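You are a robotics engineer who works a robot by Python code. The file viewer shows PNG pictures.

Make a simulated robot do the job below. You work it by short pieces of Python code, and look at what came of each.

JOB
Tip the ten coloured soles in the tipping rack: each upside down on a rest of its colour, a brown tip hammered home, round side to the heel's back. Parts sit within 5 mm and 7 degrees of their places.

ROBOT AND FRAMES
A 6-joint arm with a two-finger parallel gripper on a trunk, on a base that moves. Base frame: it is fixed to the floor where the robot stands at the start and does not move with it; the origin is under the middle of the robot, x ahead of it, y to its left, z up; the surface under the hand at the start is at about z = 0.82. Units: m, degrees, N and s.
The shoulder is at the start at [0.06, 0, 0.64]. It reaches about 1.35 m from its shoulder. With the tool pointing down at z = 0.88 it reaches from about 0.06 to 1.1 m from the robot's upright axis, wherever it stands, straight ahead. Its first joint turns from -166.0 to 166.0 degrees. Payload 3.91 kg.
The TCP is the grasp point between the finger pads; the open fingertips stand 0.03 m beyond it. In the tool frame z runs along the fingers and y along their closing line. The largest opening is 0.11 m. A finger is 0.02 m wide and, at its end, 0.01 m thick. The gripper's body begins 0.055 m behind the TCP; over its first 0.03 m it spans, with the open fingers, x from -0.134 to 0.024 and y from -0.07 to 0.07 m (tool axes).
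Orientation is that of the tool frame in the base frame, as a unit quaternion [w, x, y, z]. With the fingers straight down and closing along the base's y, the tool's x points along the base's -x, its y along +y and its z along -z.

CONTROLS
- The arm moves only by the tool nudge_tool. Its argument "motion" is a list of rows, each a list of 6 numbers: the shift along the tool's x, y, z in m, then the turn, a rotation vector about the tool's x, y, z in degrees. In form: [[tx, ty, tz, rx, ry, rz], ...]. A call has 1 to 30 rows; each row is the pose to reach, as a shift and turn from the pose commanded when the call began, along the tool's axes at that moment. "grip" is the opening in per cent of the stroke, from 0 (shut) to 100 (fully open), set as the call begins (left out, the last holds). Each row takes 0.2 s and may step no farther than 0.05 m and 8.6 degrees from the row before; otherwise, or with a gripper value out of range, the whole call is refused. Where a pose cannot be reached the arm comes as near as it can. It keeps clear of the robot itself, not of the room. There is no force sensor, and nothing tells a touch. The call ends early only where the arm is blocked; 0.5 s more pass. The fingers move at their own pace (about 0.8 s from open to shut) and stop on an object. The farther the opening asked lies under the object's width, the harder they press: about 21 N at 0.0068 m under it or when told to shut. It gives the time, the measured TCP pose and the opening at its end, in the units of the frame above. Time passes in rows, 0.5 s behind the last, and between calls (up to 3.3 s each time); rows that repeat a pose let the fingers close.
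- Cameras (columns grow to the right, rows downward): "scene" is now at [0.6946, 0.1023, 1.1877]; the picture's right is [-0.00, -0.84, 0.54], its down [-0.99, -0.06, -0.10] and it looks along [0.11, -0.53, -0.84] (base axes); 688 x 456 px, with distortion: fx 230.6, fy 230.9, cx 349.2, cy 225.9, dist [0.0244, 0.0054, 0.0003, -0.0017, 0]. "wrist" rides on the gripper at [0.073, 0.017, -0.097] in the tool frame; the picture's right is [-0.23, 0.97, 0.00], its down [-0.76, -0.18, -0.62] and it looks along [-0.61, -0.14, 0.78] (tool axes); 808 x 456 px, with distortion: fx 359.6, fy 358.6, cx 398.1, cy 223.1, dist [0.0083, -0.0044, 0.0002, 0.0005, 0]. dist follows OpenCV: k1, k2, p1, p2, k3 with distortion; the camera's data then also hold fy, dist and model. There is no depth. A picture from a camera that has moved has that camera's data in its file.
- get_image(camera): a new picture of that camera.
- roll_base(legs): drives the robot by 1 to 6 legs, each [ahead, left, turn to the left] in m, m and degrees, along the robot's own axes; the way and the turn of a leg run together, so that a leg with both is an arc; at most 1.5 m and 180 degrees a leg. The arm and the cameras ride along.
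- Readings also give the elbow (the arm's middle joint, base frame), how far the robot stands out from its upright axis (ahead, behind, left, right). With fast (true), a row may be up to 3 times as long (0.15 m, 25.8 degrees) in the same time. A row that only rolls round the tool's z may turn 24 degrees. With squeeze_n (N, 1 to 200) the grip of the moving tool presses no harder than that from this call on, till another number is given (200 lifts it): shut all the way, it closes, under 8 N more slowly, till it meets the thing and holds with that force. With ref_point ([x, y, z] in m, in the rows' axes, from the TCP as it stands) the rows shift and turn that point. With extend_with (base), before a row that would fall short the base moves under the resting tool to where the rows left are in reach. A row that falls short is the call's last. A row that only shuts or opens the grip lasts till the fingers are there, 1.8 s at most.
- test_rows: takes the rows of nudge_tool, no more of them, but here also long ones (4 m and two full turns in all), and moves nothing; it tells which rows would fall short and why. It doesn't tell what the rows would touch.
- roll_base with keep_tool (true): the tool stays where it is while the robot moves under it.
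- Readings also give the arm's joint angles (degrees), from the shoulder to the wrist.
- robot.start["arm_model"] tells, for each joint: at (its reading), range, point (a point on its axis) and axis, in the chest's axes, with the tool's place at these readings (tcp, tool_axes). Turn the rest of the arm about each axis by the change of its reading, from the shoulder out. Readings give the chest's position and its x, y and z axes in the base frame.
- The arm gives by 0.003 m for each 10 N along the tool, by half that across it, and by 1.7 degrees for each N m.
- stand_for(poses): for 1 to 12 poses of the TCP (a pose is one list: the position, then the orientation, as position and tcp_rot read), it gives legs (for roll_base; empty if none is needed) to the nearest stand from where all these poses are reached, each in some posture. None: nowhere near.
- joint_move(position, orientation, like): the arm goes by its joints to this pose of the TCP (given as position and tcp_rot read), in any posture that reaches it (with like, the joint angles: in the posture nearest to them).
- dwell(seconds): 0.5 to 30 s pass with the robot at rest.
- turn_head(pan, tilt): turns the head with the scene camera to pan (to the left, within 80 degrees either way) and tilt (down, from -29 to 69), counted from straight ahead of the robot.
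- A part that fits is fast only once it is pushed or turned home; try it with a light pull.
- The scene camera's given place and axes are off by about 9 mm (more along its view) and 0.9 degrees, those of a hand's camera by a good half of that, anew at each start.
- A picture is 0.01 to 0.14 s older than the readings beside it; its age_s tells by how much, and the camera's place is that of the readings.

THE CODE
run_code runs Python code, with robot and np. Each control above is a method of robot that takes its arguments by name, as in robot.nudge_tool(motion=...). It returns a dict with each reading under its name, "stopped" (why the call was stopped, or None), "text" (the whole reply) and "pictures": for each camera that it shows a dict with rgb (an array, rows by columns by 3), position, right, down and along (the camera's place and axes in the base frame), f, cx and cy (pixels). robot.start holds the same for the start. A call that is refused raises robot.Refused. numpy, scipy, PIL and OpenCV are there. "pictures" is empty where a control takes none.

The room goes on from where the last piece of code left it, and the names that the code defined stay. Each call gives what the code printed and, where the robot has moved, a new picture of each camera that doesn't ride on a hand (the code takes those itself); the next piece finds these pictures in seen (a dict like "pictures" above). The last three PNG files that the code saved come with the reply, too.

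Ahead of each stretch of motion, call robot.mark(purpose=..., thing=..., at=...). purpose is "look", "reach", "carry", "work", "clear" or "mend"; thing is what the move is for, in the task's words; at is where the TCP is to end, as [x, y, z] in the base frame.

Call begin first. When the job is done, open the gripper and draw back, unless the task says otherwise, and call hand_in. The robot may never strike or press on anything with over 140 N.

Request:
begin()

```text
The code runs in /workdir/runs/start0.
time_s: 0.0
position: [0.5731, 0.1544, 1.1418]
tcp_rot: [0.0, 0.0, 1.0, 0.001]
grip_width: 0.1102
joint angles: [-16.9, -4.9, 0.0, 87.8, 0.0, 97.0, 16.9]
elbow: [0.0545, -0.0018, 1.2358]
robot x, y, heading: [0.0026, 0.0002, -0.2]
stands out: [0.709, 0.305, 0.305, 0.305]
chest position: [0.0622, 0.0002, 0.639]
chest axes: [[1.0, 0.0, -0.0025], [0.0, 1.0, -0.0005], [0.0025, 0.0005, 1.0]]
head pan, tilt: [-32.6, -6.5]
at 0 s; pictures: scene
```

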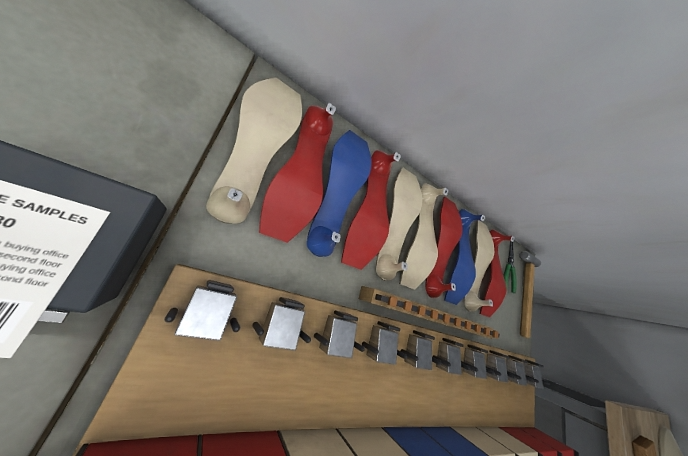

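```python
import json, cv2
from PIL import Image
print(robot.start.keys())
for k,v in robot.start.items():
    if k!='pictures': print(k, v)
for k,v in robot.start['pictures'].items():
    print(k,{a:b for a,b in v.items() if a!='rgb'})
r=robot.get_image(camera='wrist')
print(r.keys()); print(r['text'])
p=r['pictures']['wrist']; print({a:b for a,b in p.items() if a!='rgb'})
Image.fromarray(p['rgb']).save('w0.png')
s=robot.start['pictures']['scene']['rgb']
Image.fromarray(s).resize((688*2,456*2),Image.LANCZOS).save('s0.png')
```

```text
dict_keys(['stopped', 'text', 'time_s', 'position', 'tcp_rot', 'grip_width', 'joint angles', 'elbow', 'robot x, y, heading', 'stands out', 'chest position', 'chest axes', 'head pan, tilt', 'pictures', 'arm_model'])
stopped None
text time_s: 0.0
position: [0.5731, 0.1544, 1.1418]
tcp_rot: [0.0, 0.0, 1.0, 0.001]
grip_width: 0.1102
joint angles: [-16.9, -4.9, 0.0, 87.8, 0.0, 97.0, 16.9]
elbow: [0.0545, -0.0018, 1.2358]
robot x, y, heading: [0.0026, 0.0002, -0.2]
stands out: [0.709, 0.305, 0.305, 0.305]
chest position: [0.0622, 0.0002, 0.639]
chest axes: [[1.0, 0.0, -0.0025], [0.0, 1.0, -0.0005], [0.0025, 0.0005, 1.0]]
head pan, tilt: [-32.6, -6.5]
time_s 0.0
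position [0.5731, 0.1544, 1.1418]
tcp_rot [0.0, 0.0, 1.0, 0.001]
grip_width 0.1102
joint angles [-16.9, -4.9, 0.0, 87.8, 0.0, 97.0, 16.9]
elbow [0.0545, -0.0018, 1.2358]
robot x, y, heading [0.0026, 0.0002, -0.2]
stands out [0.709, 0.305, 0.305, 0.305]
chest position [0.0622, 0.0002, 0.639]
chest axes [[1.0, 0.0, -0.0025], [0.0, 1.0, -0.0005], [0.0025, 0.0005, 1.0]]
head pan, tilt [-32.6, -6.5]
arm_model {'at': [-16.92, -4.89, 0.0, 87.75, 0.04, 96.96, 16.92], 'range': [[-164.0, 164.0], [-84.0, 118.0], [0.0, 0.0], [2.0, 147.0], [-164.0, 164.0], [-115.0, 115.0], [-172.0, 172.0]], 'point': [[-0.0012, -0.0002, -0.1493], [-0.0016, -0.0003, 0.0007], [-0.0166, -0.0048, 0.1778], [-0.0074, -0.0019, 0.5952], [0.1532, 0.047, 0.6633], [0.5063, 0.1544, 0.7105], [0.5067, 0.1545, 0.6405]], 'axis': [[0.0025, 0.0005, -1.0], [-0.291, 0.9567, -0.0003], [0.0, 0.0, 0.0], [-0.291, 0.9567, -0.0003], [0.949, 0.2887, 0.1268], [-0.2911, 0.9567, 0.0004], [0.0052, 0.002, -1.0]], 'slides': [False, False, False, False, False, False, False], 'tcp': [0.5074, 0.1548, 0.5055], 'tool_axes': [[-1.0, 0.0, -0.0052], [0.0, 1.0, 0.002], [0.0052, 0.002, -1.0]]}
scene {'position': array([0.6946, 0.1023, 1.1877]), 'right': array([-1.000e-04, -8.433e-01,  5.375e-01]), 'down': array([-0.9936, -0.0607, -0.0954]), 'along': array([ 0.113 , -0.5341, -0.8378]), 'f': 230.6, 'cx': 349.2, 'cy': 225.9, 'fy': 230.9, 'dist': array([ 0.0244,  0.0054,  0.0003, -0.0017,  0.    ]), 'model': 'radial', 'age_s': 0.033}
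wrist {'position': array([0.5012, 0.1716, 1.2391]), 'right': array([2.277e-01, 9.737e-01, 2.000e-04]), 'down': array([ 0.7616, -0.1781,  0.6231]), 'along': array([ 0.6068, -0.1417, -0.7822]), 'f': 359.6, 'cx': 398.1, 'cy': 223.1, 'fy': 358.6, 'dist': array([ 0.0083, -0.0044,  0.0002,  0.0005,  0.    ]), 'model': 'radial', 'age_s': 0.031}
dict_keys(['stopped', 'text', 'taken', 'pictures'])
taken
{'position': array([0.5012, 0.1716, 1.2391]), 'right': array([2.277e-01, 9.737e-01, 2.000e-04]), 'down': array([ 0.7616, -0.1781,  0.6231]), 'along': array([ 0.6068, -0.1417, -0.7822]), 'f': 359.6, 'cx': 398.1, 'cy': 223.1, 'fy': 358.6, 'dist': array([ 0.0083, -0.0044,  0.0002,  0.0005,  0.    ]), 'model': 'radial', 'age_s': 0.031}
at 0 s; pictures: w0.png, s0.png
```

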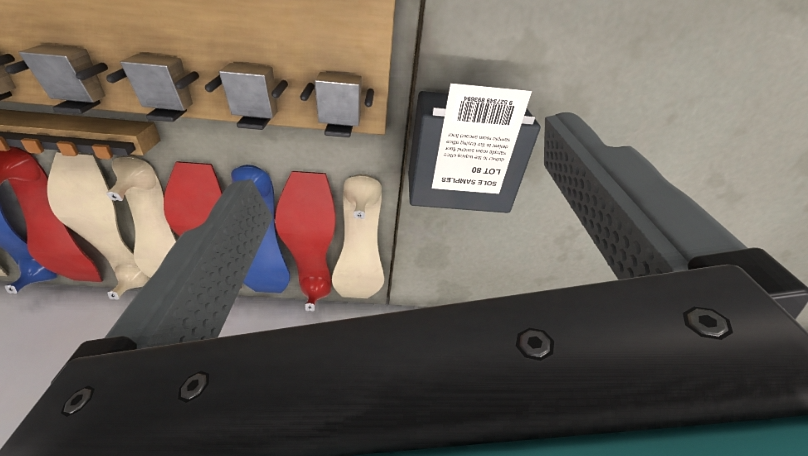

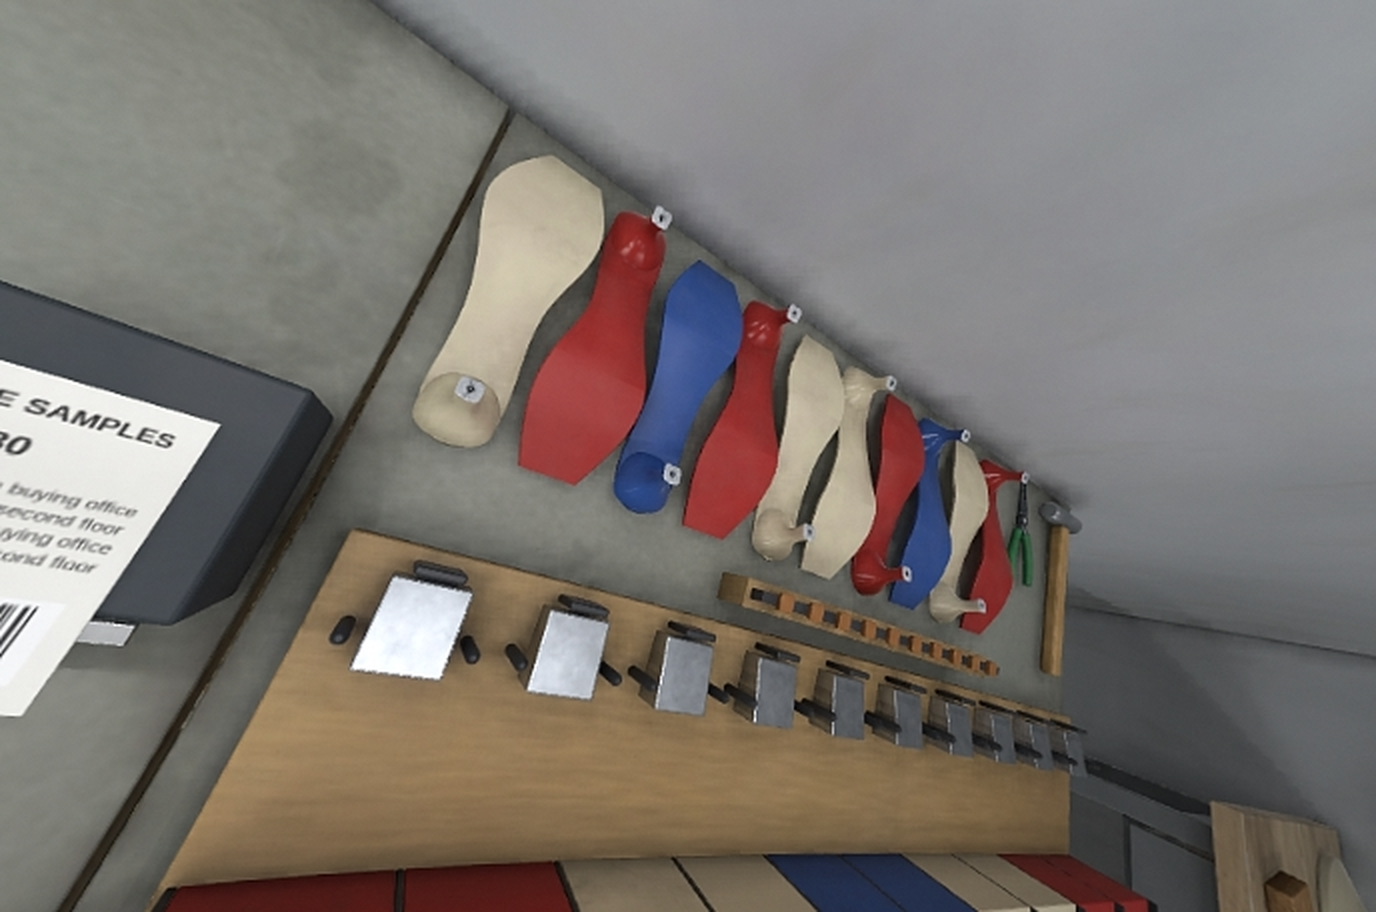

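```python
from scipy.spatial.transform import Rotation as Rot
def camR(p): return np.array([p['right'],p['down'],p['along']])
def K(p): return np.array([[p['f'],0,p['cx']],[0,p.get('fy',p['f']),p['cy']],[0,0,1.]])
def proj(p,X):
    X=np.asarray(X,float); sh=X.shape[:-1]
    c=(X.reshape(-1,3)-p['position'])@camR(p).T
    x=c[:,0]/c[:,2]; y=c[:,1]/c[:,2]; k1,k2,p1,p2,k3=p['dist']
    r2=x*x+y*y; d=1+k1*r2+k2*r2*r2+k3*r2**3
    xd=x*d+2*p1*x*y+p2*(r2+2*x*x); yd=y*d+p1*(r2+2*y*y)+2*p2*x*y
    uv=np.stack([xd*p['f']+p['cx'],yd*p['fy']+p['cy']],-1)
    uv[(c[:,2]<=0.005)|(r2>6)]=-1e4
    return uv.reshape(*sh,2)
def ray(p,uv):
    uv=np.asarray(uv,float).reshape(-1,1,2)
    n=cv2.undistortPointsIter(uv,K(p),np.array(p['dist']),None,None,(3,50,1e-9)).reshape(-1,2)
    d=np.c_[n,np.ones(len(n))]@camR(p)
    return d/np.linalg.norm(d,axis=1,keepdims=True)
def onz(p,uv,z):
    d=ray(p,uv); t=(z-p['position'][2])/d[:,2]
    return p['position']+d*t[:,None]
def ortho(p,z,x0,x1,y0,y1,res=0.001,grid=0.05):
    xs=np.arange(x1,x0,-res); ys=np.arange(y1,y0,-res)
    X,Y=np.meshgrid(xs,ys,indexing='ij')
    uv=proj(p,np.stack([X,Y,np.full_like(X,z)],-1)).astype(np.float32)
    im=cv2.remap(p['rgb'],uv[...,0],uv[...,1],cv2.INTER_CUBIC)
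    if grid:
        for g in np.arange(np.ceil(x0/grid)*grid,x1,grid):
            r_=int(round((x1-g)/res)); cv2.line(im,(0,r_),(12,r_),(255,255,0),1); cv2.putText(im,'%.2f'%g,(14,r_+4),0,0.4,(255,255,0),1)
        for g in np.arange(np.ceil(y0/grid)*grid,y1,grid):
            c_=int(round((y1-g)/res)); cv2.line(im,(c_,0),(c_,12),(255,255,0),1); cv2.putText(im,'%.2f'%g,(c_-16,24),0,0.4,(255,255,0),1)
    return im
def save(im,n): Image.fromarray(np.ascontiguousarray(im)).save(n)
S0=robot.start['pictures']['scene']; W0=p
save(ortho(S0,0.82,0.3,1.0,-1.0,0.4),'o1.png')
save(ortho(W0,0.82,0.3,1.0,-1.0,0.4),'o2.png')
```

```text
at 0 s; pictures: o1.png, o2.png
```

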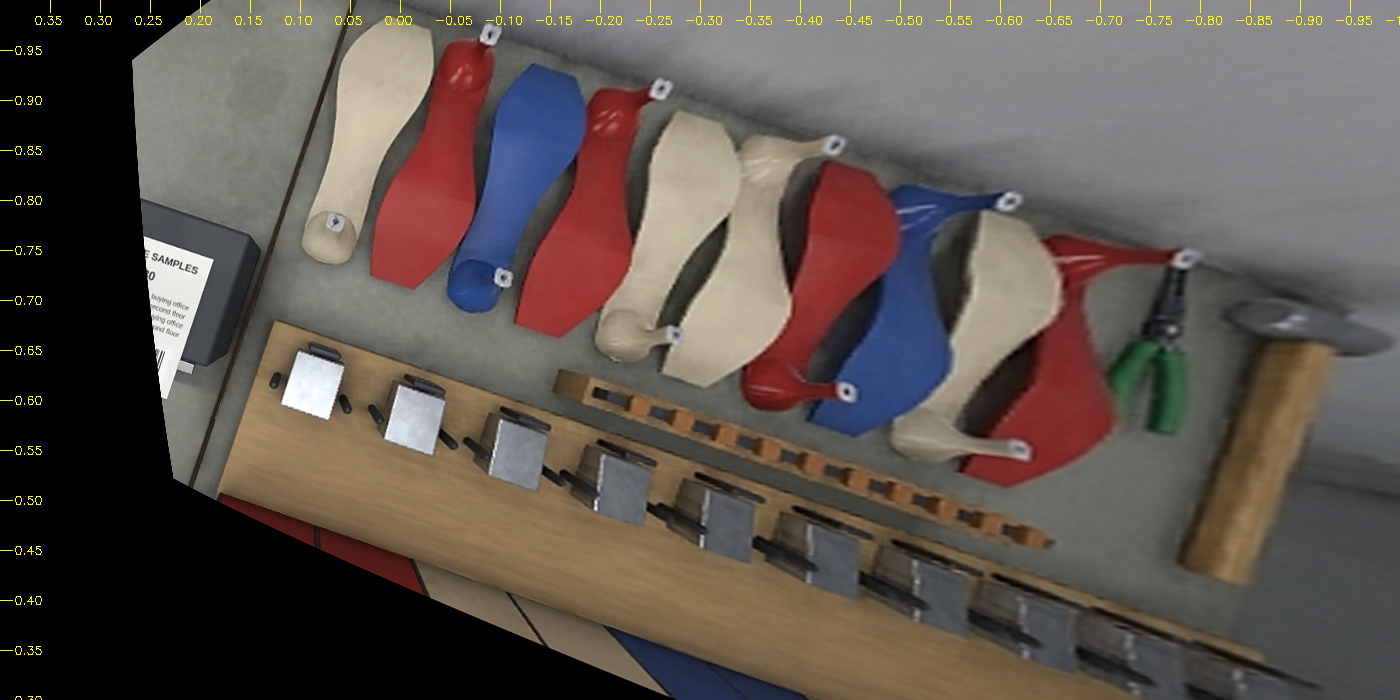

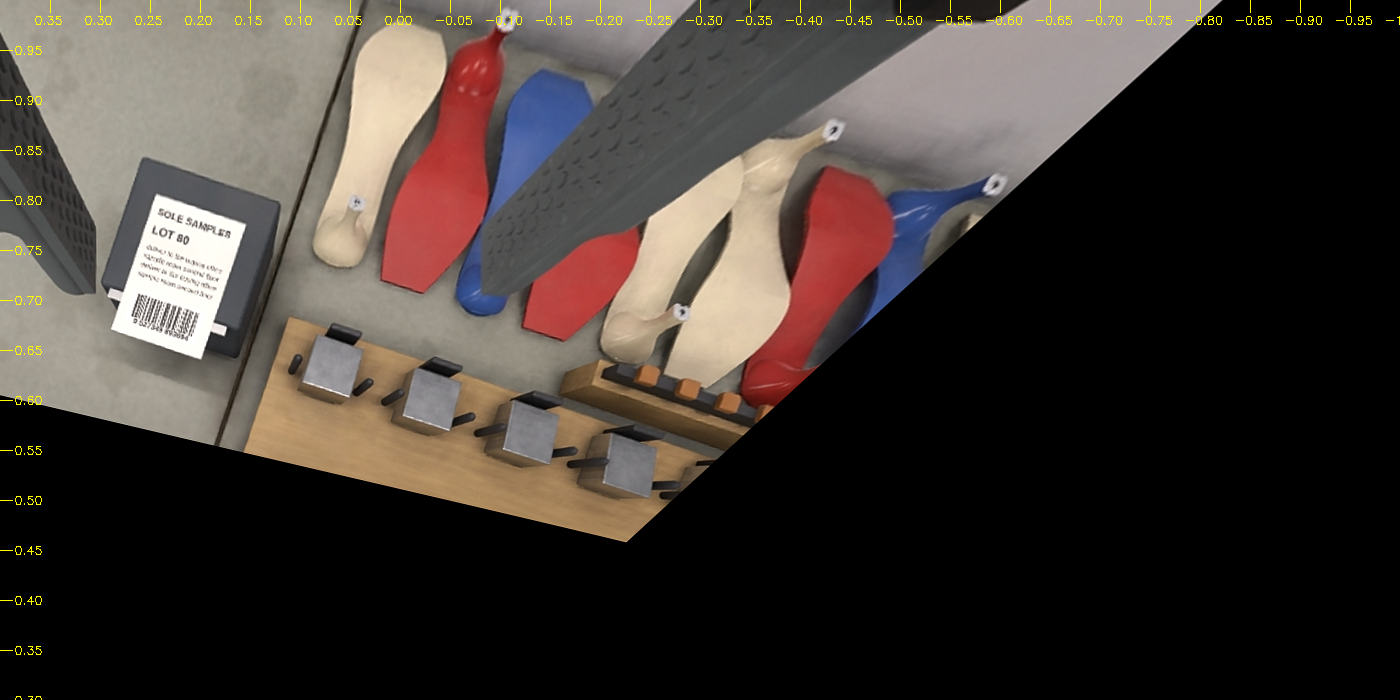

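```python
robot.mark(purpose='look',thing='tipping rack',at=[0.5731,0.1544,1.1418])
r=robot.turn_head(pan=-32.6,tilt=24)
print(r['text'])
S1=r['pictures']['scene']; print({a:b for a,b in S1.items() if a!='rgb'})
save(cv2.resize(S1['rgb'],None,fx=2,fy=2,interpolation=cv2.INTER_CUBIC),'s1.png')
save(ortho(S1,0.82,0.0,1.0,-1.0,0.4),'o1.png')
```

```text
time_s: 1.4
position: [0.5733, 0.1539, 1.1417]
tcp_rot: [0.0, 0.0, 1.0, 0.0]
grip_width: 0.1102
joint angles: [-16.9, -4.9, 0.0, 87.8, 0.0, 97.0, 16.9]
elbow: [0.0545, -0.0018, 1.2358]
robot x, y, heading: [0.0026, 0.0002, -0.2]
stands out: [0.687, 0.305, 0.305, 0.305]
chest position: [0.0622, 0.0002, 0.639]
chest axes: [[1.0, 0.0, -0.0025], [0.0, 1.0, -0.0005], [0.0025, 0.0005, 1.0]]
head pan, tilt: [-32.6, 24.0]
Traceback (most recent call last):
  File "code3", line 5, in <module>
    S1=r['pictures']['scene']; print({a:b for a,b in S1.items() if a!='rgb'})
       ~~~~~~~~~~~~~^^^^^^^^^
KeyError: 'scene'
at 1 s; pictures: scene
```

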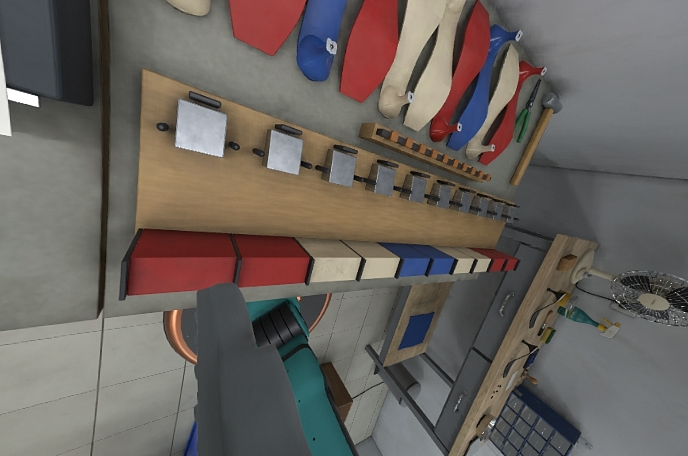

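```python
def pic(c):
    return robot.get_image(camera=c)['pictures'][c]
S1=pic('scene'); print({a:b for a,b in S1.items() if a!='rgb'})
save(cv2.resize(S1['rgb'],None,fx=2,fy=2,interpolation=cv2.INTER_CUBIC),'s1.png')
save(ortho(S1,0.82,0.0,1.0,-1.0,0.4),'o1.png')
```

```text
{'position': array([0.6394, 0.0993, 1.1834]), 'right': array([ 4.000e-04, -8.430e-01,  5.379e-01]), 'down': array([-0.9136,  0.2184,  0.343 ]), 'along': array([-0.4066, -0.4916, -0.7701]), 'f': 230.6, 'cx': 349.2, 'cy': 225.9, 'fy': 230.9, 'dist': array([ 0.0244,  0.0054,  0.0003, -0.0017,  0.    ]), 'model': 'radial', 'age_s': 0.044}
at 1 s; pictures: s1.png, o1.png
```

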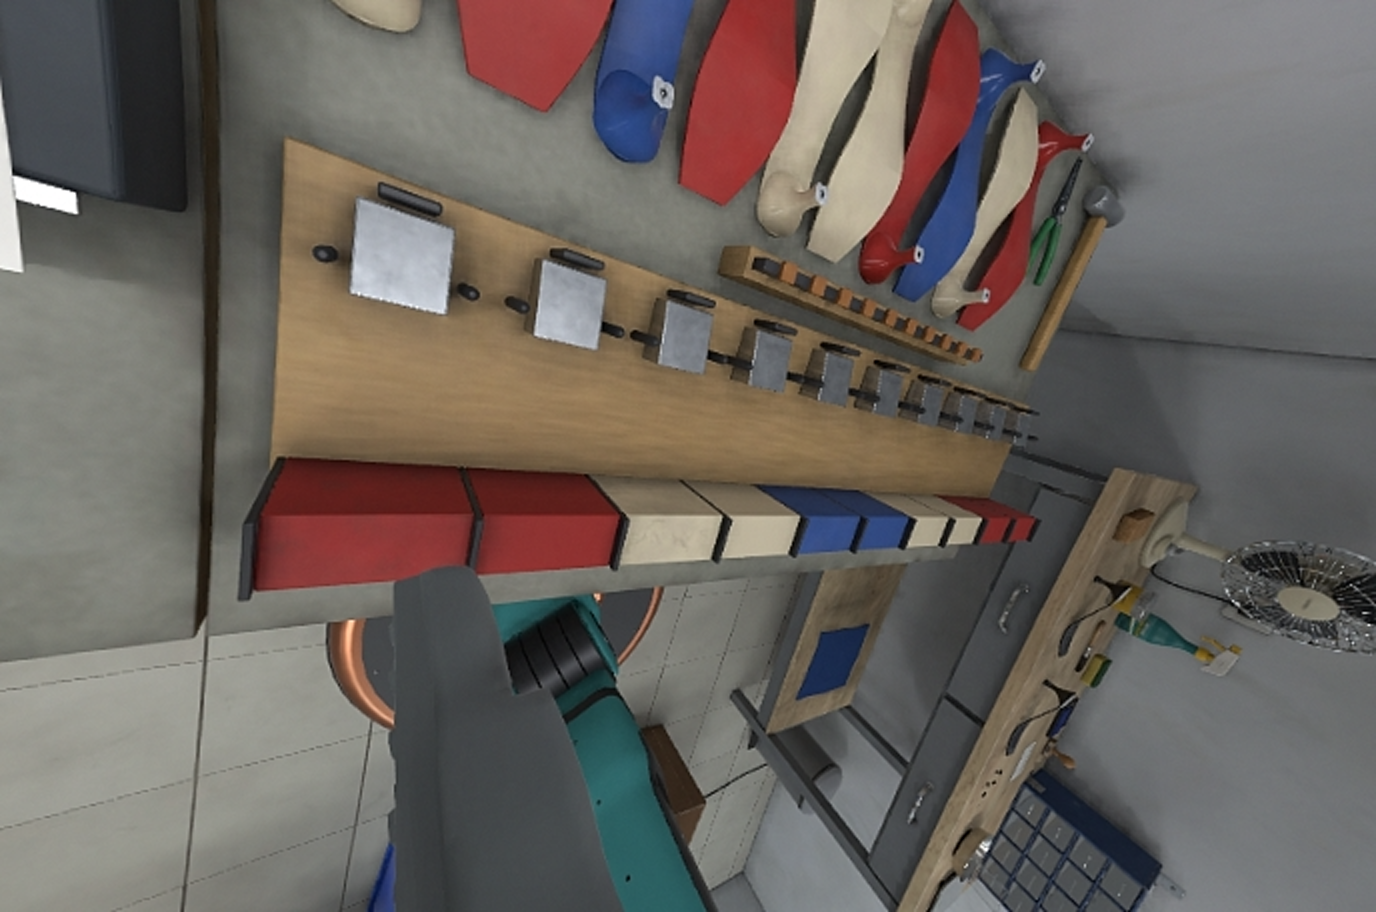

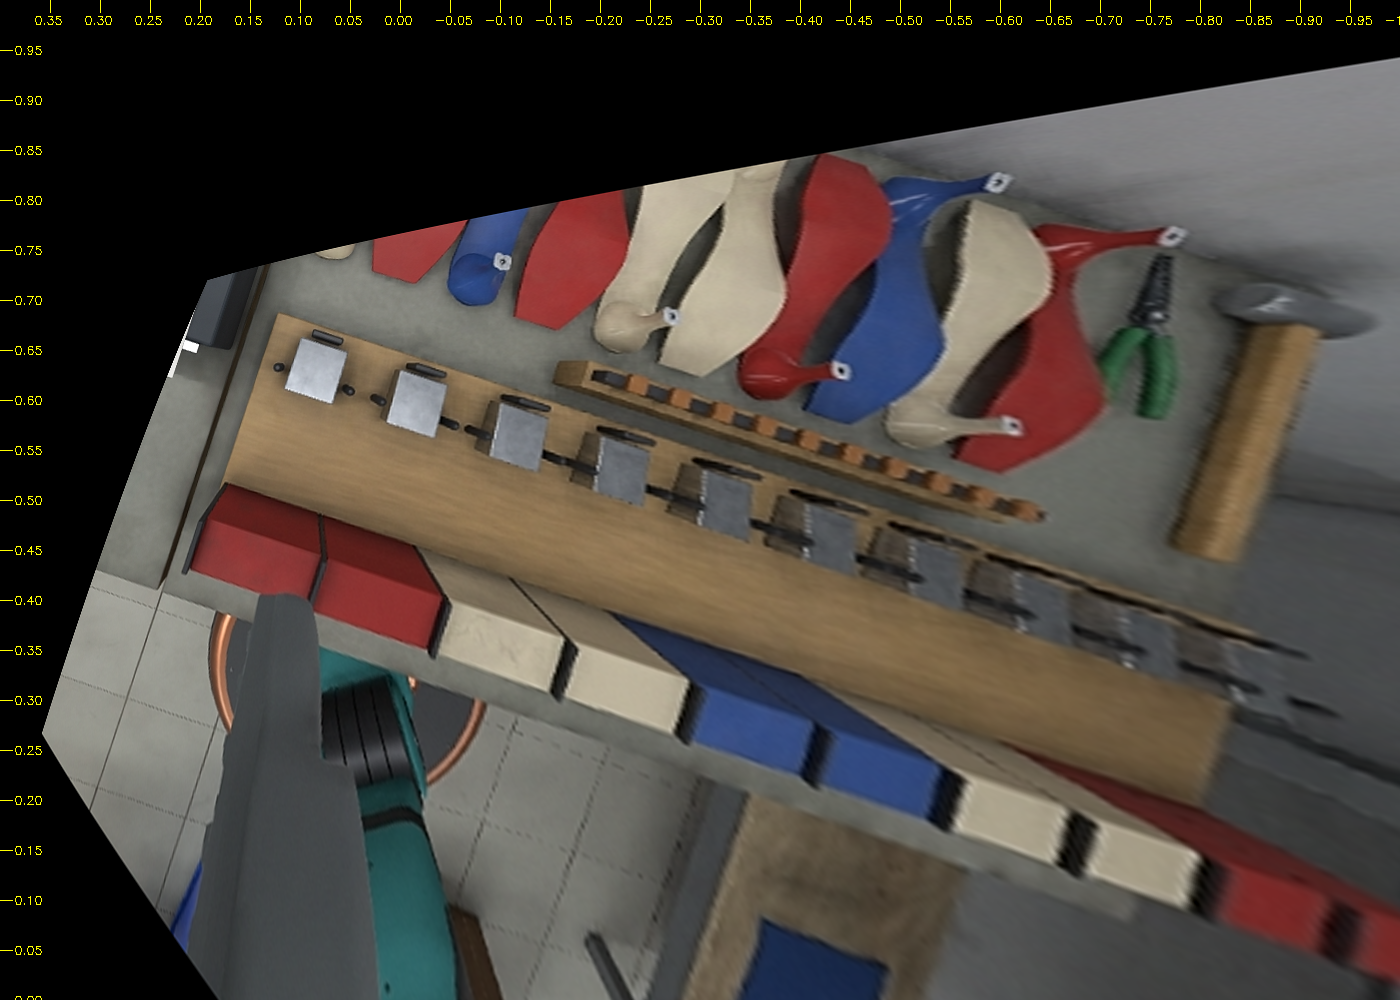

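```python
def crop(p,u0,v0,u1,v1,s=5,grid=True):
    im=p['rgb'] if isinstance(p,dict) else p
    M=np.array([[s,0,-u0*s],[0,s,-v0*s]],float)
    o=cv2.warpAffine(im,M,(int((u1-u0)*s),int((v1-v0)*s)),flags=cv2.INTER_CUBIC)
    if grid:
        st=10 if s>=5 else 20
        if s<2.5: st=50
        for g in range(int(np.ceil(u0/st))*st,int(u1),st):
            c=int((g-u0)*s); cv2.line(o,(c,0),(c,8),(255,255,0),1); cv2.putText(o,str(g),(c-12,20),0,0.38,(255,255,0),1)
        for g in range(int(np.ceil(v0/st))*st,int(v1),st):
            c=int((g-v0)*s); cv2.line(o,(0,c),(8,c),(255,255,0),1); cv2.putText(o,str(g),(10,c+4),0,0.38,(255,255,0),1)
    return o
save(crop(W0,0,20,240,220,6),'a.png')
save(crop(W0,200,40,420,320,4),'b.png')
save(crop(S0,340,160,560,400,5),'c.png')
```

```text
at 1 s; pictures: a.png, b.png, c.png
```

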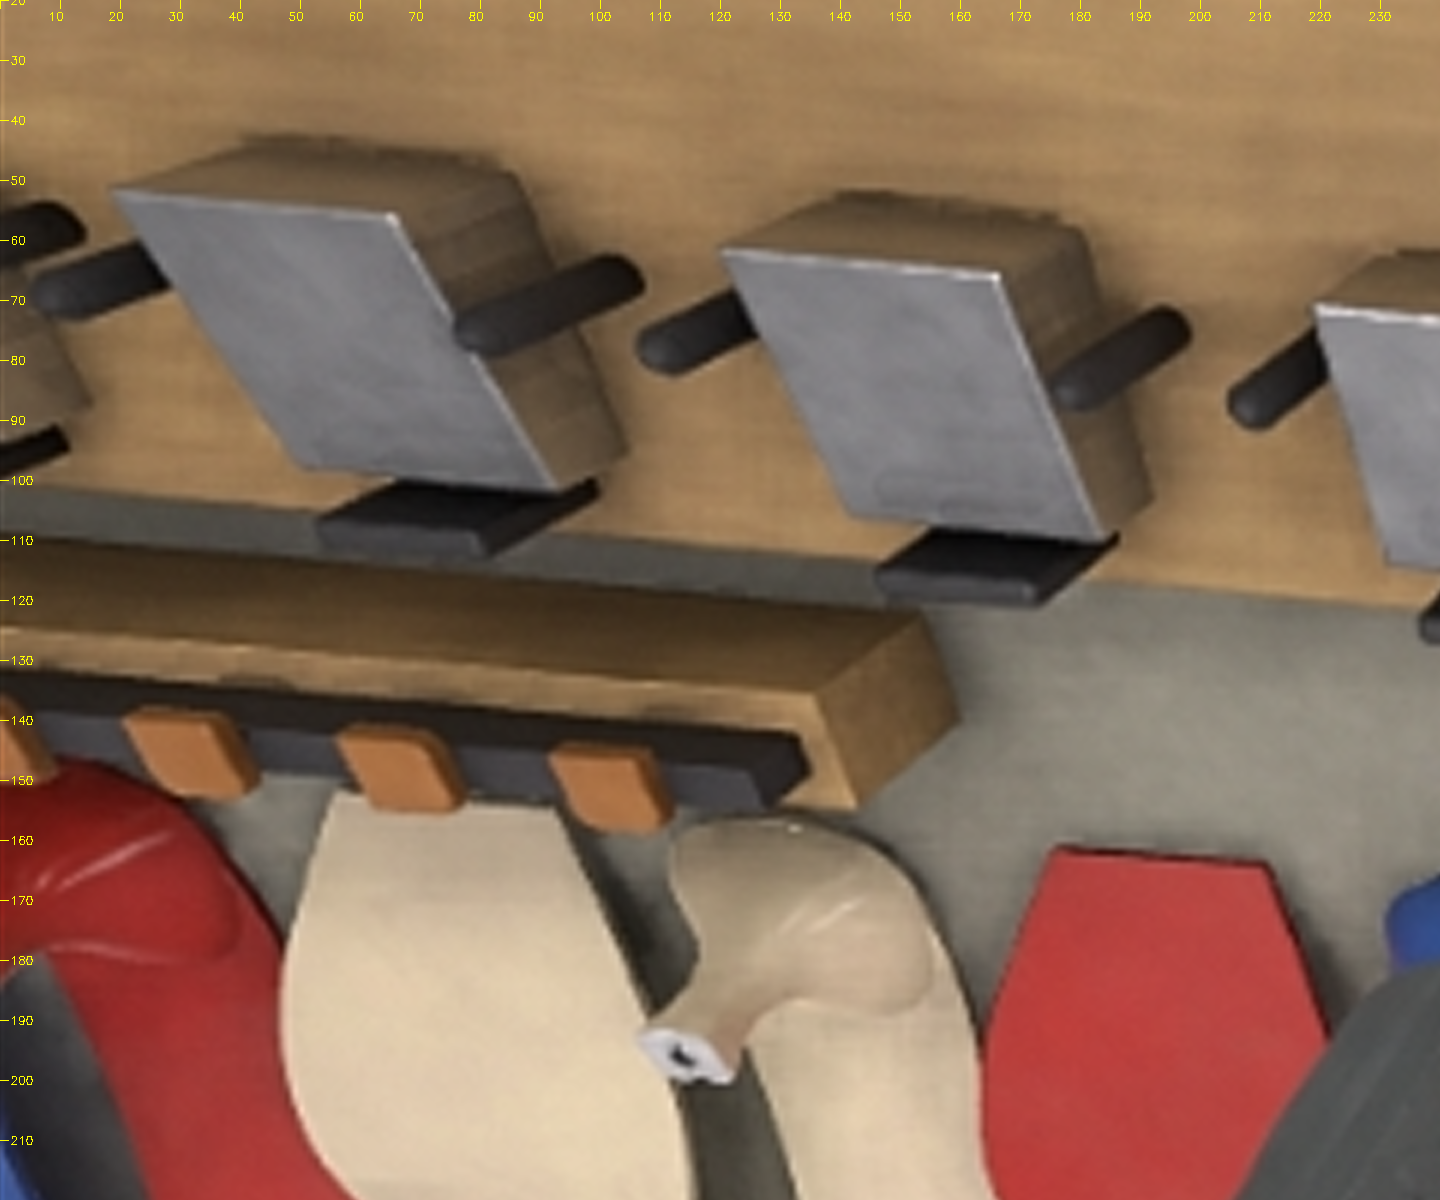

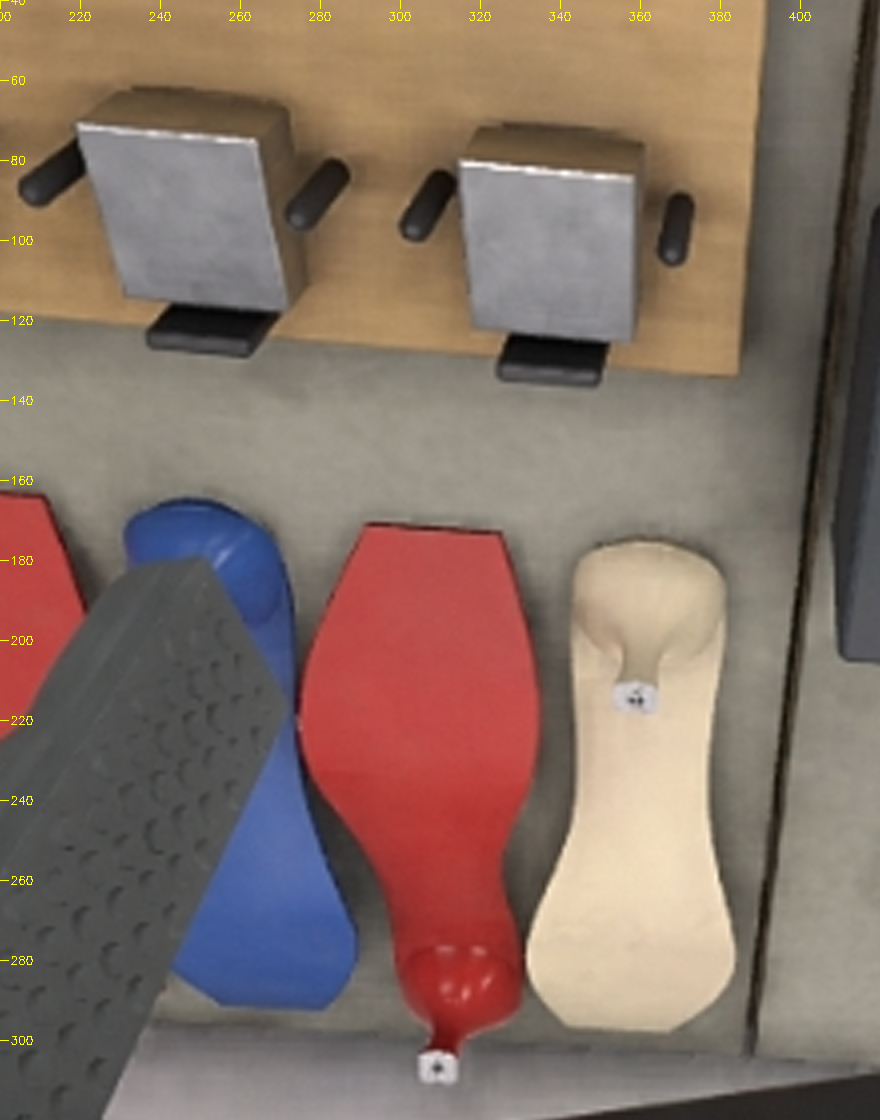

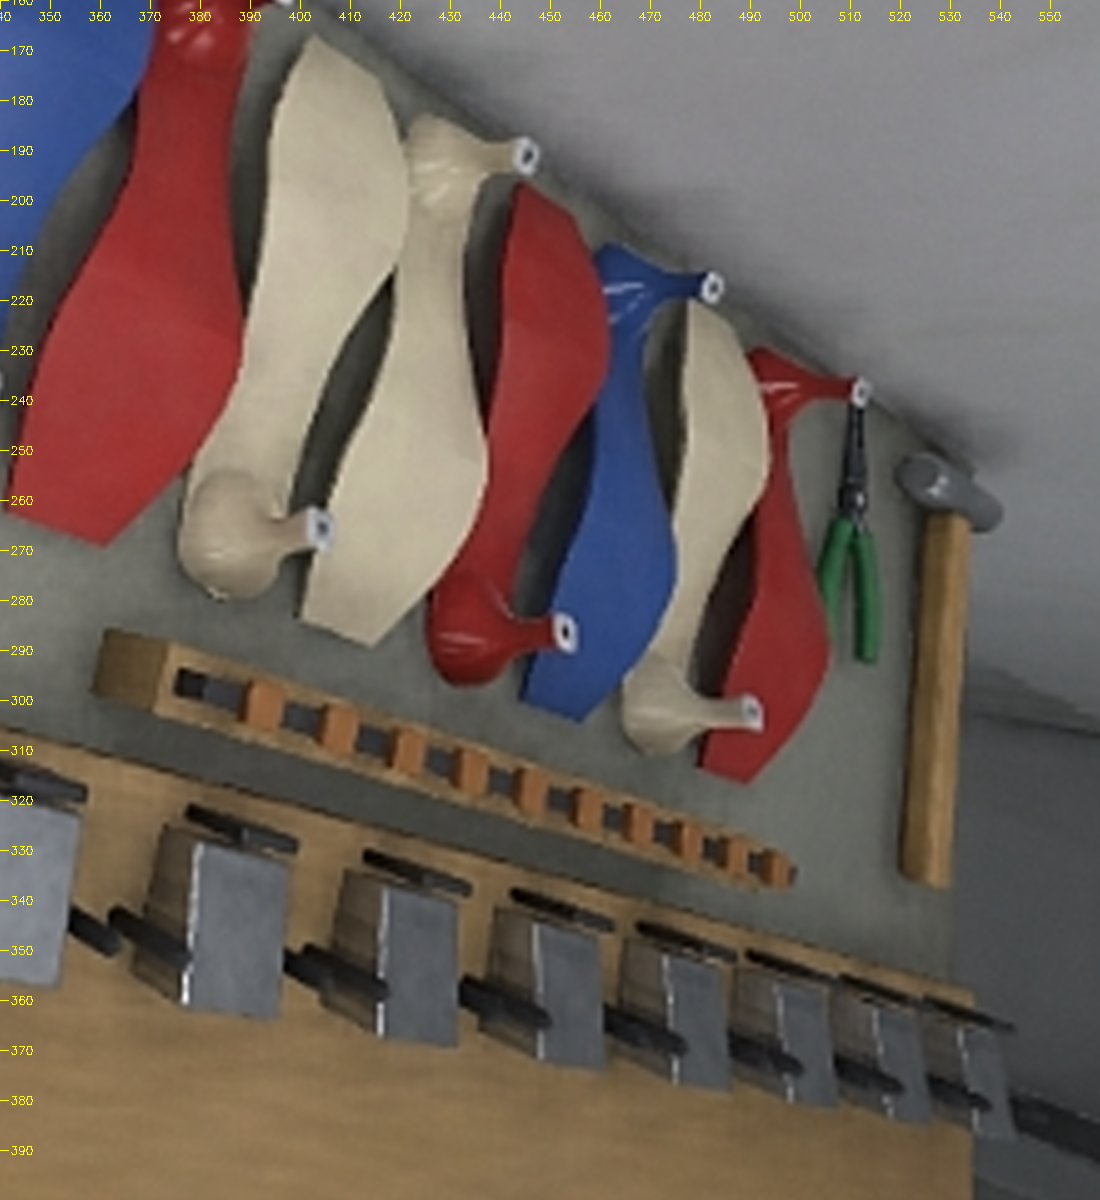

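```python
def tri(obs):
    A=np.zeros((3,3)); b=np.zeros(3)
    for p,uv in obs:
        d=ray(p,uv)[0]; M=np.eye(3)-np.outer(d,d); A+=M; b+=M@p['position']
    X=np.linalg.solve(A,b)
    return X,[np.round(proj(p,X)-uv,1) for p,uv in obs]
save(crop(S0,150,60,400,380,4),'a.png')
save(crop(S1,100,40,400,310,4.5),'b.png')
for n,o in dict(h1=[(W0,(359,214.5)),(S0,(234.5,194))],h2=[(W0,(309.5,306.5)),(S0,(330.5,108.5))],h5=[(W0,(114,196)),(S0,(404,265)),(S1,(410.5,97))],
   a1=[(W0,(359,83)),(S0,(176,334)),(S1,(175,146))],a2=[(W0,(315,80)),(S0,(221,339)),(S1,(223.5,157))],a3=[(W0,(358,125)),(S0,(198,287)),(S1,(178,99))],
   b=[(W0,(385,134)),(S0,(176.5,265)),(S1,(142.5,69))]).items():
    print(n,*tri(o))
```

```text
h1 [0.76497573 0.06446617 0.86952023] [array([4.8, 0.6]), array([4.9, 2.5])]
h2 [ 0.93897997 -0.07697043  0.85579115] [array([ 3.3, -0.4]), array([2.8, 1.5])]
h5 [ 0.6730674  -0.23630483  0.85790679] [array([3.7, 0.6]), array([ 0.2, -1.8]), array([0.9, 4. ])]
a1 [0.60961443 0.11214374 0.86418406] [array([6.5, 2.9]), array([ 5.2, -2.3]), array([3.4, 5.6])]
a2 [0.59602395 0.06986444 0.86463867] [array([6.6, 2.4]), array([ 4.2, -2.3]), array([2.4, 4.9])]
a3 [0.65509272 0.09692061 0.85705157] [array([6.4, 2.3]), array([ 3.9, -0.6]), array([4.4, 5.2])]
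b [0.68051259 0.11961989 0.83784249] [array([4.9, 2.2]), array([ 4.1, -0.5]), array([3.6, 5.4])]
at 1 s; pictures: a.png, b.png
```

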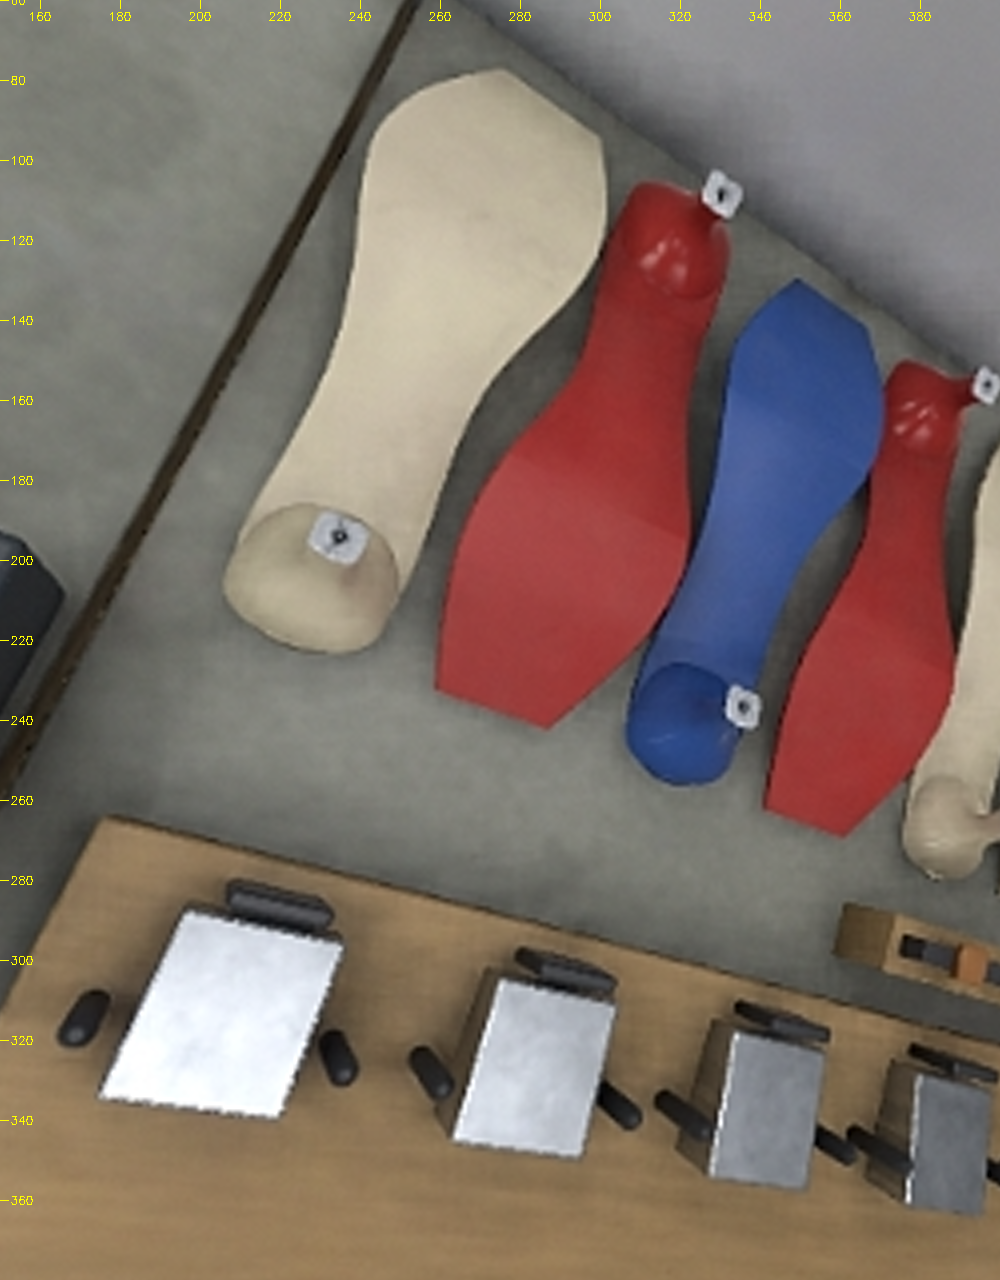

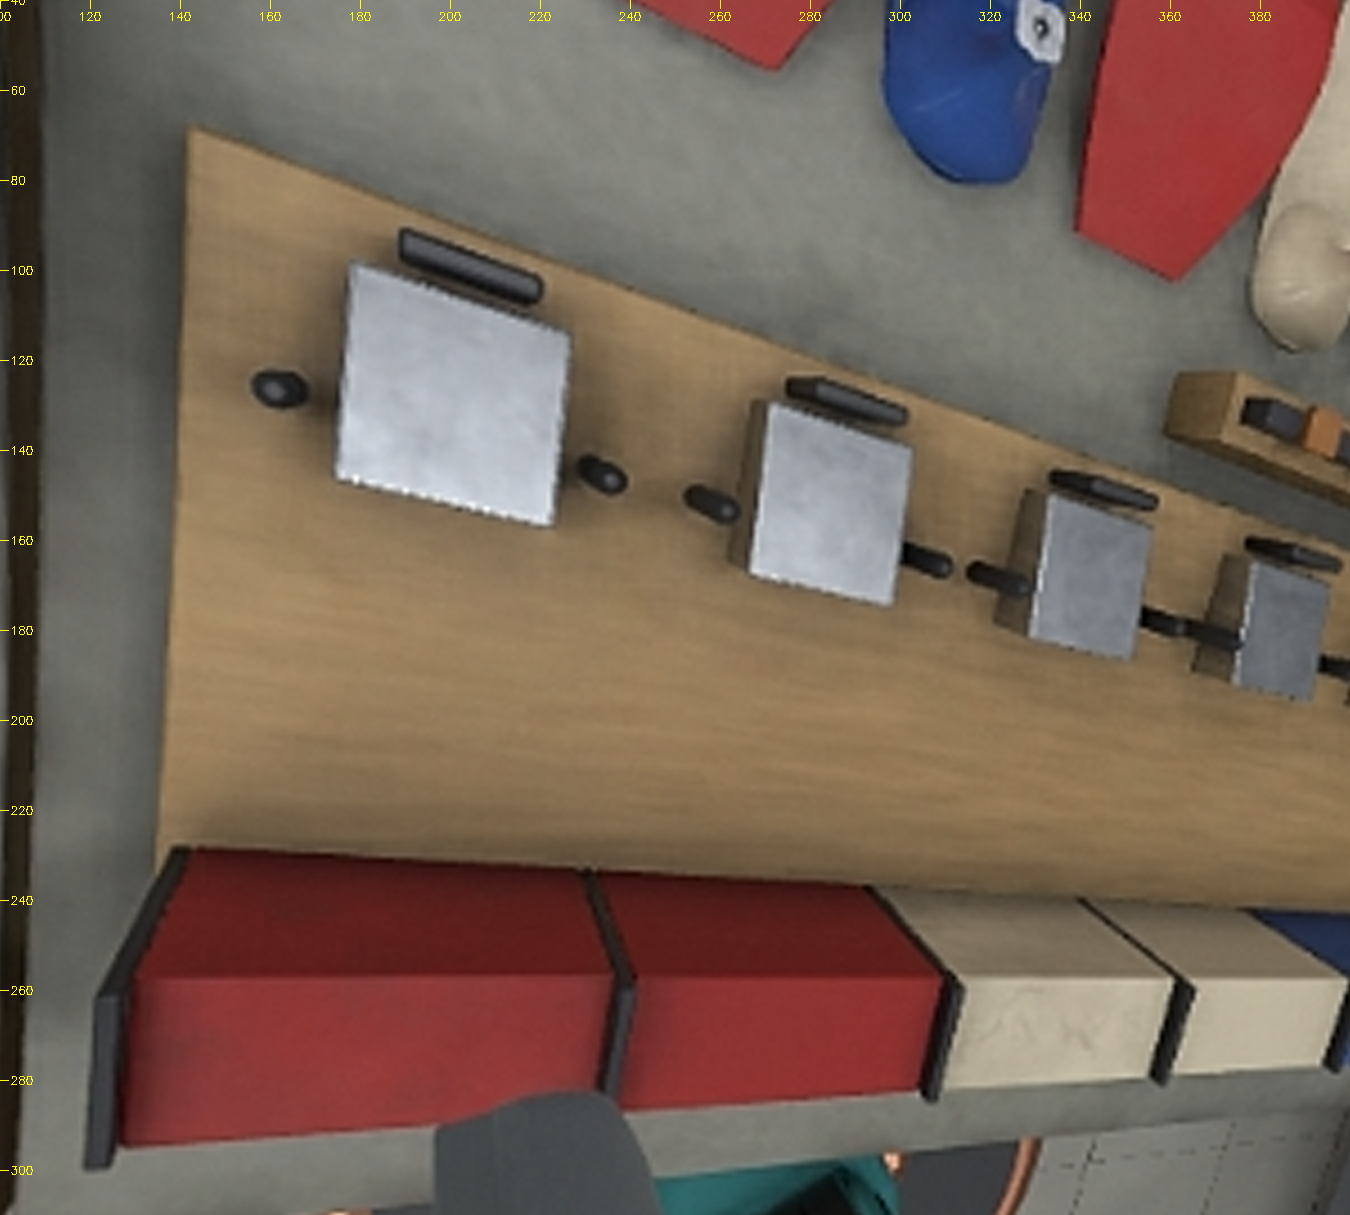

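```python
W1=pic('wrist'); save(W1['rgb'],'a.png')
print(np.abs(W1['rgb'].astype(int)-W0['rgb']).mean())
import inspect
print([m for m in dir(robot) if not m.startswith('_')])
```

```text
4.436501215911065
['Refused', 'start']
at 1 s; pictures: a.png
```

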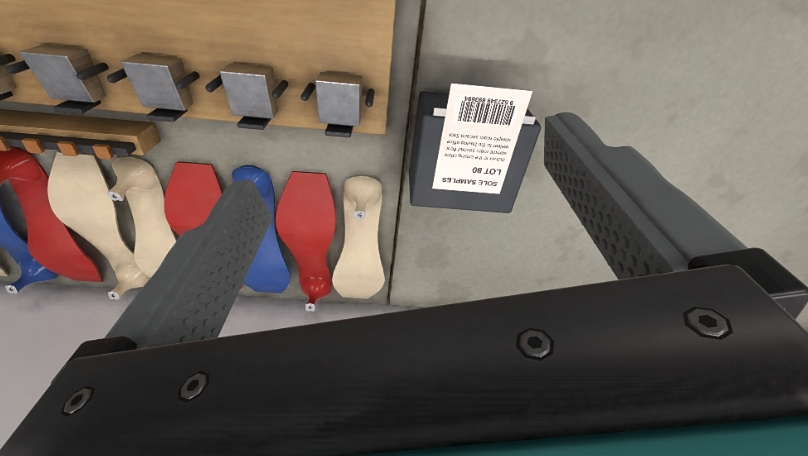

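```python
import pickle
TH=np.radians(-19.0)
def Rz(a): c,s=np.cos(a),np.sin(a); return np.array([[c,-s,0],[s,c,0],[0,0,1.]])
def Ry(a): c,s=np.cos(a),np.sin(a); return np.array([[c,0,s],[0,1,0],[-s,0,c]])
def Rx(a): c,s=np.cos(a),np.sin(a); return np.array([[1,0,0],[0,c,-s],[0,s,c]])
RT=Rz(TH)   # work frame (X to the wall, Y left) -> base ; kept fixed
R0=np.diag([-1.,1,-1]); D=np.radians
def q2R(q): return Rot.from_quat([q[1],q[2],q[3],q[0]]).as_matrix()
def oriT(yaw,pitch,roll=0): return Rz(D(yaw))@Ry(-D(pitch))@Rx(D(roll))@R0
def angs(R,yaw_near=0):
    e=Rot.from_matrix(R@R0.T).as_euler('ZYX',degrees=True)
    y=e[0]+360*round((yaw_near-e[0])/360)
    return np.array([y,-e[1],e[2]])
class St: pass
G=St(); G.q=np.r_[RT.T@np.array([0.5732,0.1542,1.1418]),19.0,0,0]; G.last=r; G.log=[]
def meas(r=None):
    r=r or G.last
    return RT.T@np.array(r['position']), RT.T@q2R(r['tcp_rot'])
def plan(wps,v=0.04,w=7.5,sm=1.6,q0=None):
    # wps: [X,Y,Z,yaw,pitch,roll(,v)] ; corners rounded, eased start and end
    q=G.q if q0 is None else q0; Q=[np.array(q,float)]; T=[0.]
    for wp in wps:
        vv=wp[6] if len(wp)>6 else v; n=np.array(wp[:6],float); d=n-Q[-1]
        T.append(T[-1]+max(np.linalg.norm(d[:3])/vv,np.linalg.norm(d[3:])/w,1e-3)); Q.append(n)
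    Q=np.array(Q); T=np.array(T); tot=T[-1]+sm; N=max(1,int(np.ceil(tot-0.05)))
    out=[]
    for i in range(1,N+1):
        t=tot*i/N; ts=np.linspace(t-sm,t,21)
        out.append([np.interp(ts,T,Q[:,k]).mean() for k in range(6)])
    return np.array(out)
def rows_of(P,q0=None):
    q=G.q if q0 is None else q0; Ra=oriT(*q[3:6]); rows=[]
    for x in P:
        rows.append([float(a) for a in np.r_[Ra.T@(x[:3]-q[:3]),Rot.from_matrix(Ra.T@oriT(*x[3:6])).as_rotvec(degrees=True)]])
    return rows
def report():
    p_,R_=meas(); a=angs(R_,G.q[3])
    print('t %.1f'%G.last['time_s'],'at',np.round(p_,4),np.round(a,1),'err mm',np.round((p_-G.q[:3])*1e3,1),'deg',np.round(a-G.q[3:],1),'grip',G.last['grip_width'],'j',G.last['joint angles'],'stop',G.last['stopped'])
def run(P,grip=None,quiet=False,**kw):
    P=np.asarray(P,float)
    assert len(P)<=30,len(P)
    if grip is not None: kw['grip']=float(np.clip(grip/0.11*100,0,100))
    r=robot.nudge_tool(motion=rows_of(P),**kw); G.last=r; G.q=P[-1].copy(); G.log.append((G.q.copy(),r['position'],r['tcp_rot'],r['grip_width'],r['stopped']))
    if not quiet or r['stopped']: report()
    if r['stopped']: print(r['text']); raise RuntimeError('stopped: '+str(r['stopped']))
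    return r
def go(wps,grip=None,v=0.04,w=7.5,sm=1.6,**kw): return run(plan(wps,v,w,sm),grip,**kw)
def mark(purpose,thing,atT): robot.mark(purpose=purpose,thing=thing,at=[float(a) for a in RT@np.array(atT[:3])])
VIEWS=[]
def toT(p,name,r):
    o=dict(p); 
    for k in ('position','right','down','along'): o[k]=RT.T@np.array(p[k])
    o['cam']=name; o['tp'],o['tR']=meas(r); o['grip']=r['grip_width']; o['head']=r['head pan, tilt']; o['q']=G.q.copy(); o['id']=len(VIEWS)
    VIEWS.append(o); return o
def snap(cams=('scene','wrist')):
    return [toT(pic(c),c,G.last) for c in cams]
toT(S0,'scene',robot.start); toT(W0,'wrist',robot.start); toT(S1,'scene',r)
mark('look','red sole',G.q)
G.last=robot.turn_head(pan=0,tilt=20); print(G.last['stands out'],G.last['head pan, tilt'])
s,w=snap()
tgt=[0.62,0.22,1.08,0,0,0]
mark('reach','red sole',tgt)
go([tgt],grip=0.066)
s2,w2=snap()
save(cv2.resize(s['rgb'],None,fx=2,fy=2,interpolation=cv2.INTER_CUBIC),'a.png'); save(cv2.resize(w2['rgb'],None,fx=1.7,fy=1.7,interpolation=cv2.INTER_CUBIC),'b.png'); save(cv2.resize(s2['rgb'],None,fx=2,fy=2,interpolation=cv2.INTER_CUBIC),'c.png')
for v_ in VIEWS: print(v_['id'],v_['cam'],np.round(v_['tR'].T@(v_['position']-v_['tp']),4),np.round(v_['tR'].T@v_['along'],4))
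```

```text
[0.689, 0.305, 0.305, 0.305] [0.0, 20.1]
t 5.3 at [0.6196 0.2198 1.0804] [-0.   0.1  0.1] err mm [-0.4 -0.2  0.4] deg [-0.   0.1  0.1] grip 0.0663 j [-0.5, 0.1, 0.0, 89.0, 0.2, 90.6, 19.6] stop None
0 scene [-0.1215 -0.052  -0.046 ] [-0.113  -0.5358  0.8367]
1 wrist [ 0.0719  0.0174 -0.0973] [-0.6068 -0.1433  0.7819]
2 scene [-0.0661 -0.0546 -0.0417] [ 0.4066 -0.4916  0.7701]
3 scene [-0.0733  0.0015 -0.0243] [3.436e-01 5.000e-04 9.391e-01]
4 wrist [ 0.0718  0.0173 -0.0973] [-0.606  -0.1421  0.7827]
5 scene [-0.0736  0.0002 -0.0249] [0.3426 0.0016 0.9394]
6 wrist [ 0.0714  0.0146 -0.0977] [-0.6077 -0.1397  0.7819]
at 5 s; pictures: scene, a.png, b.png, c.png
```

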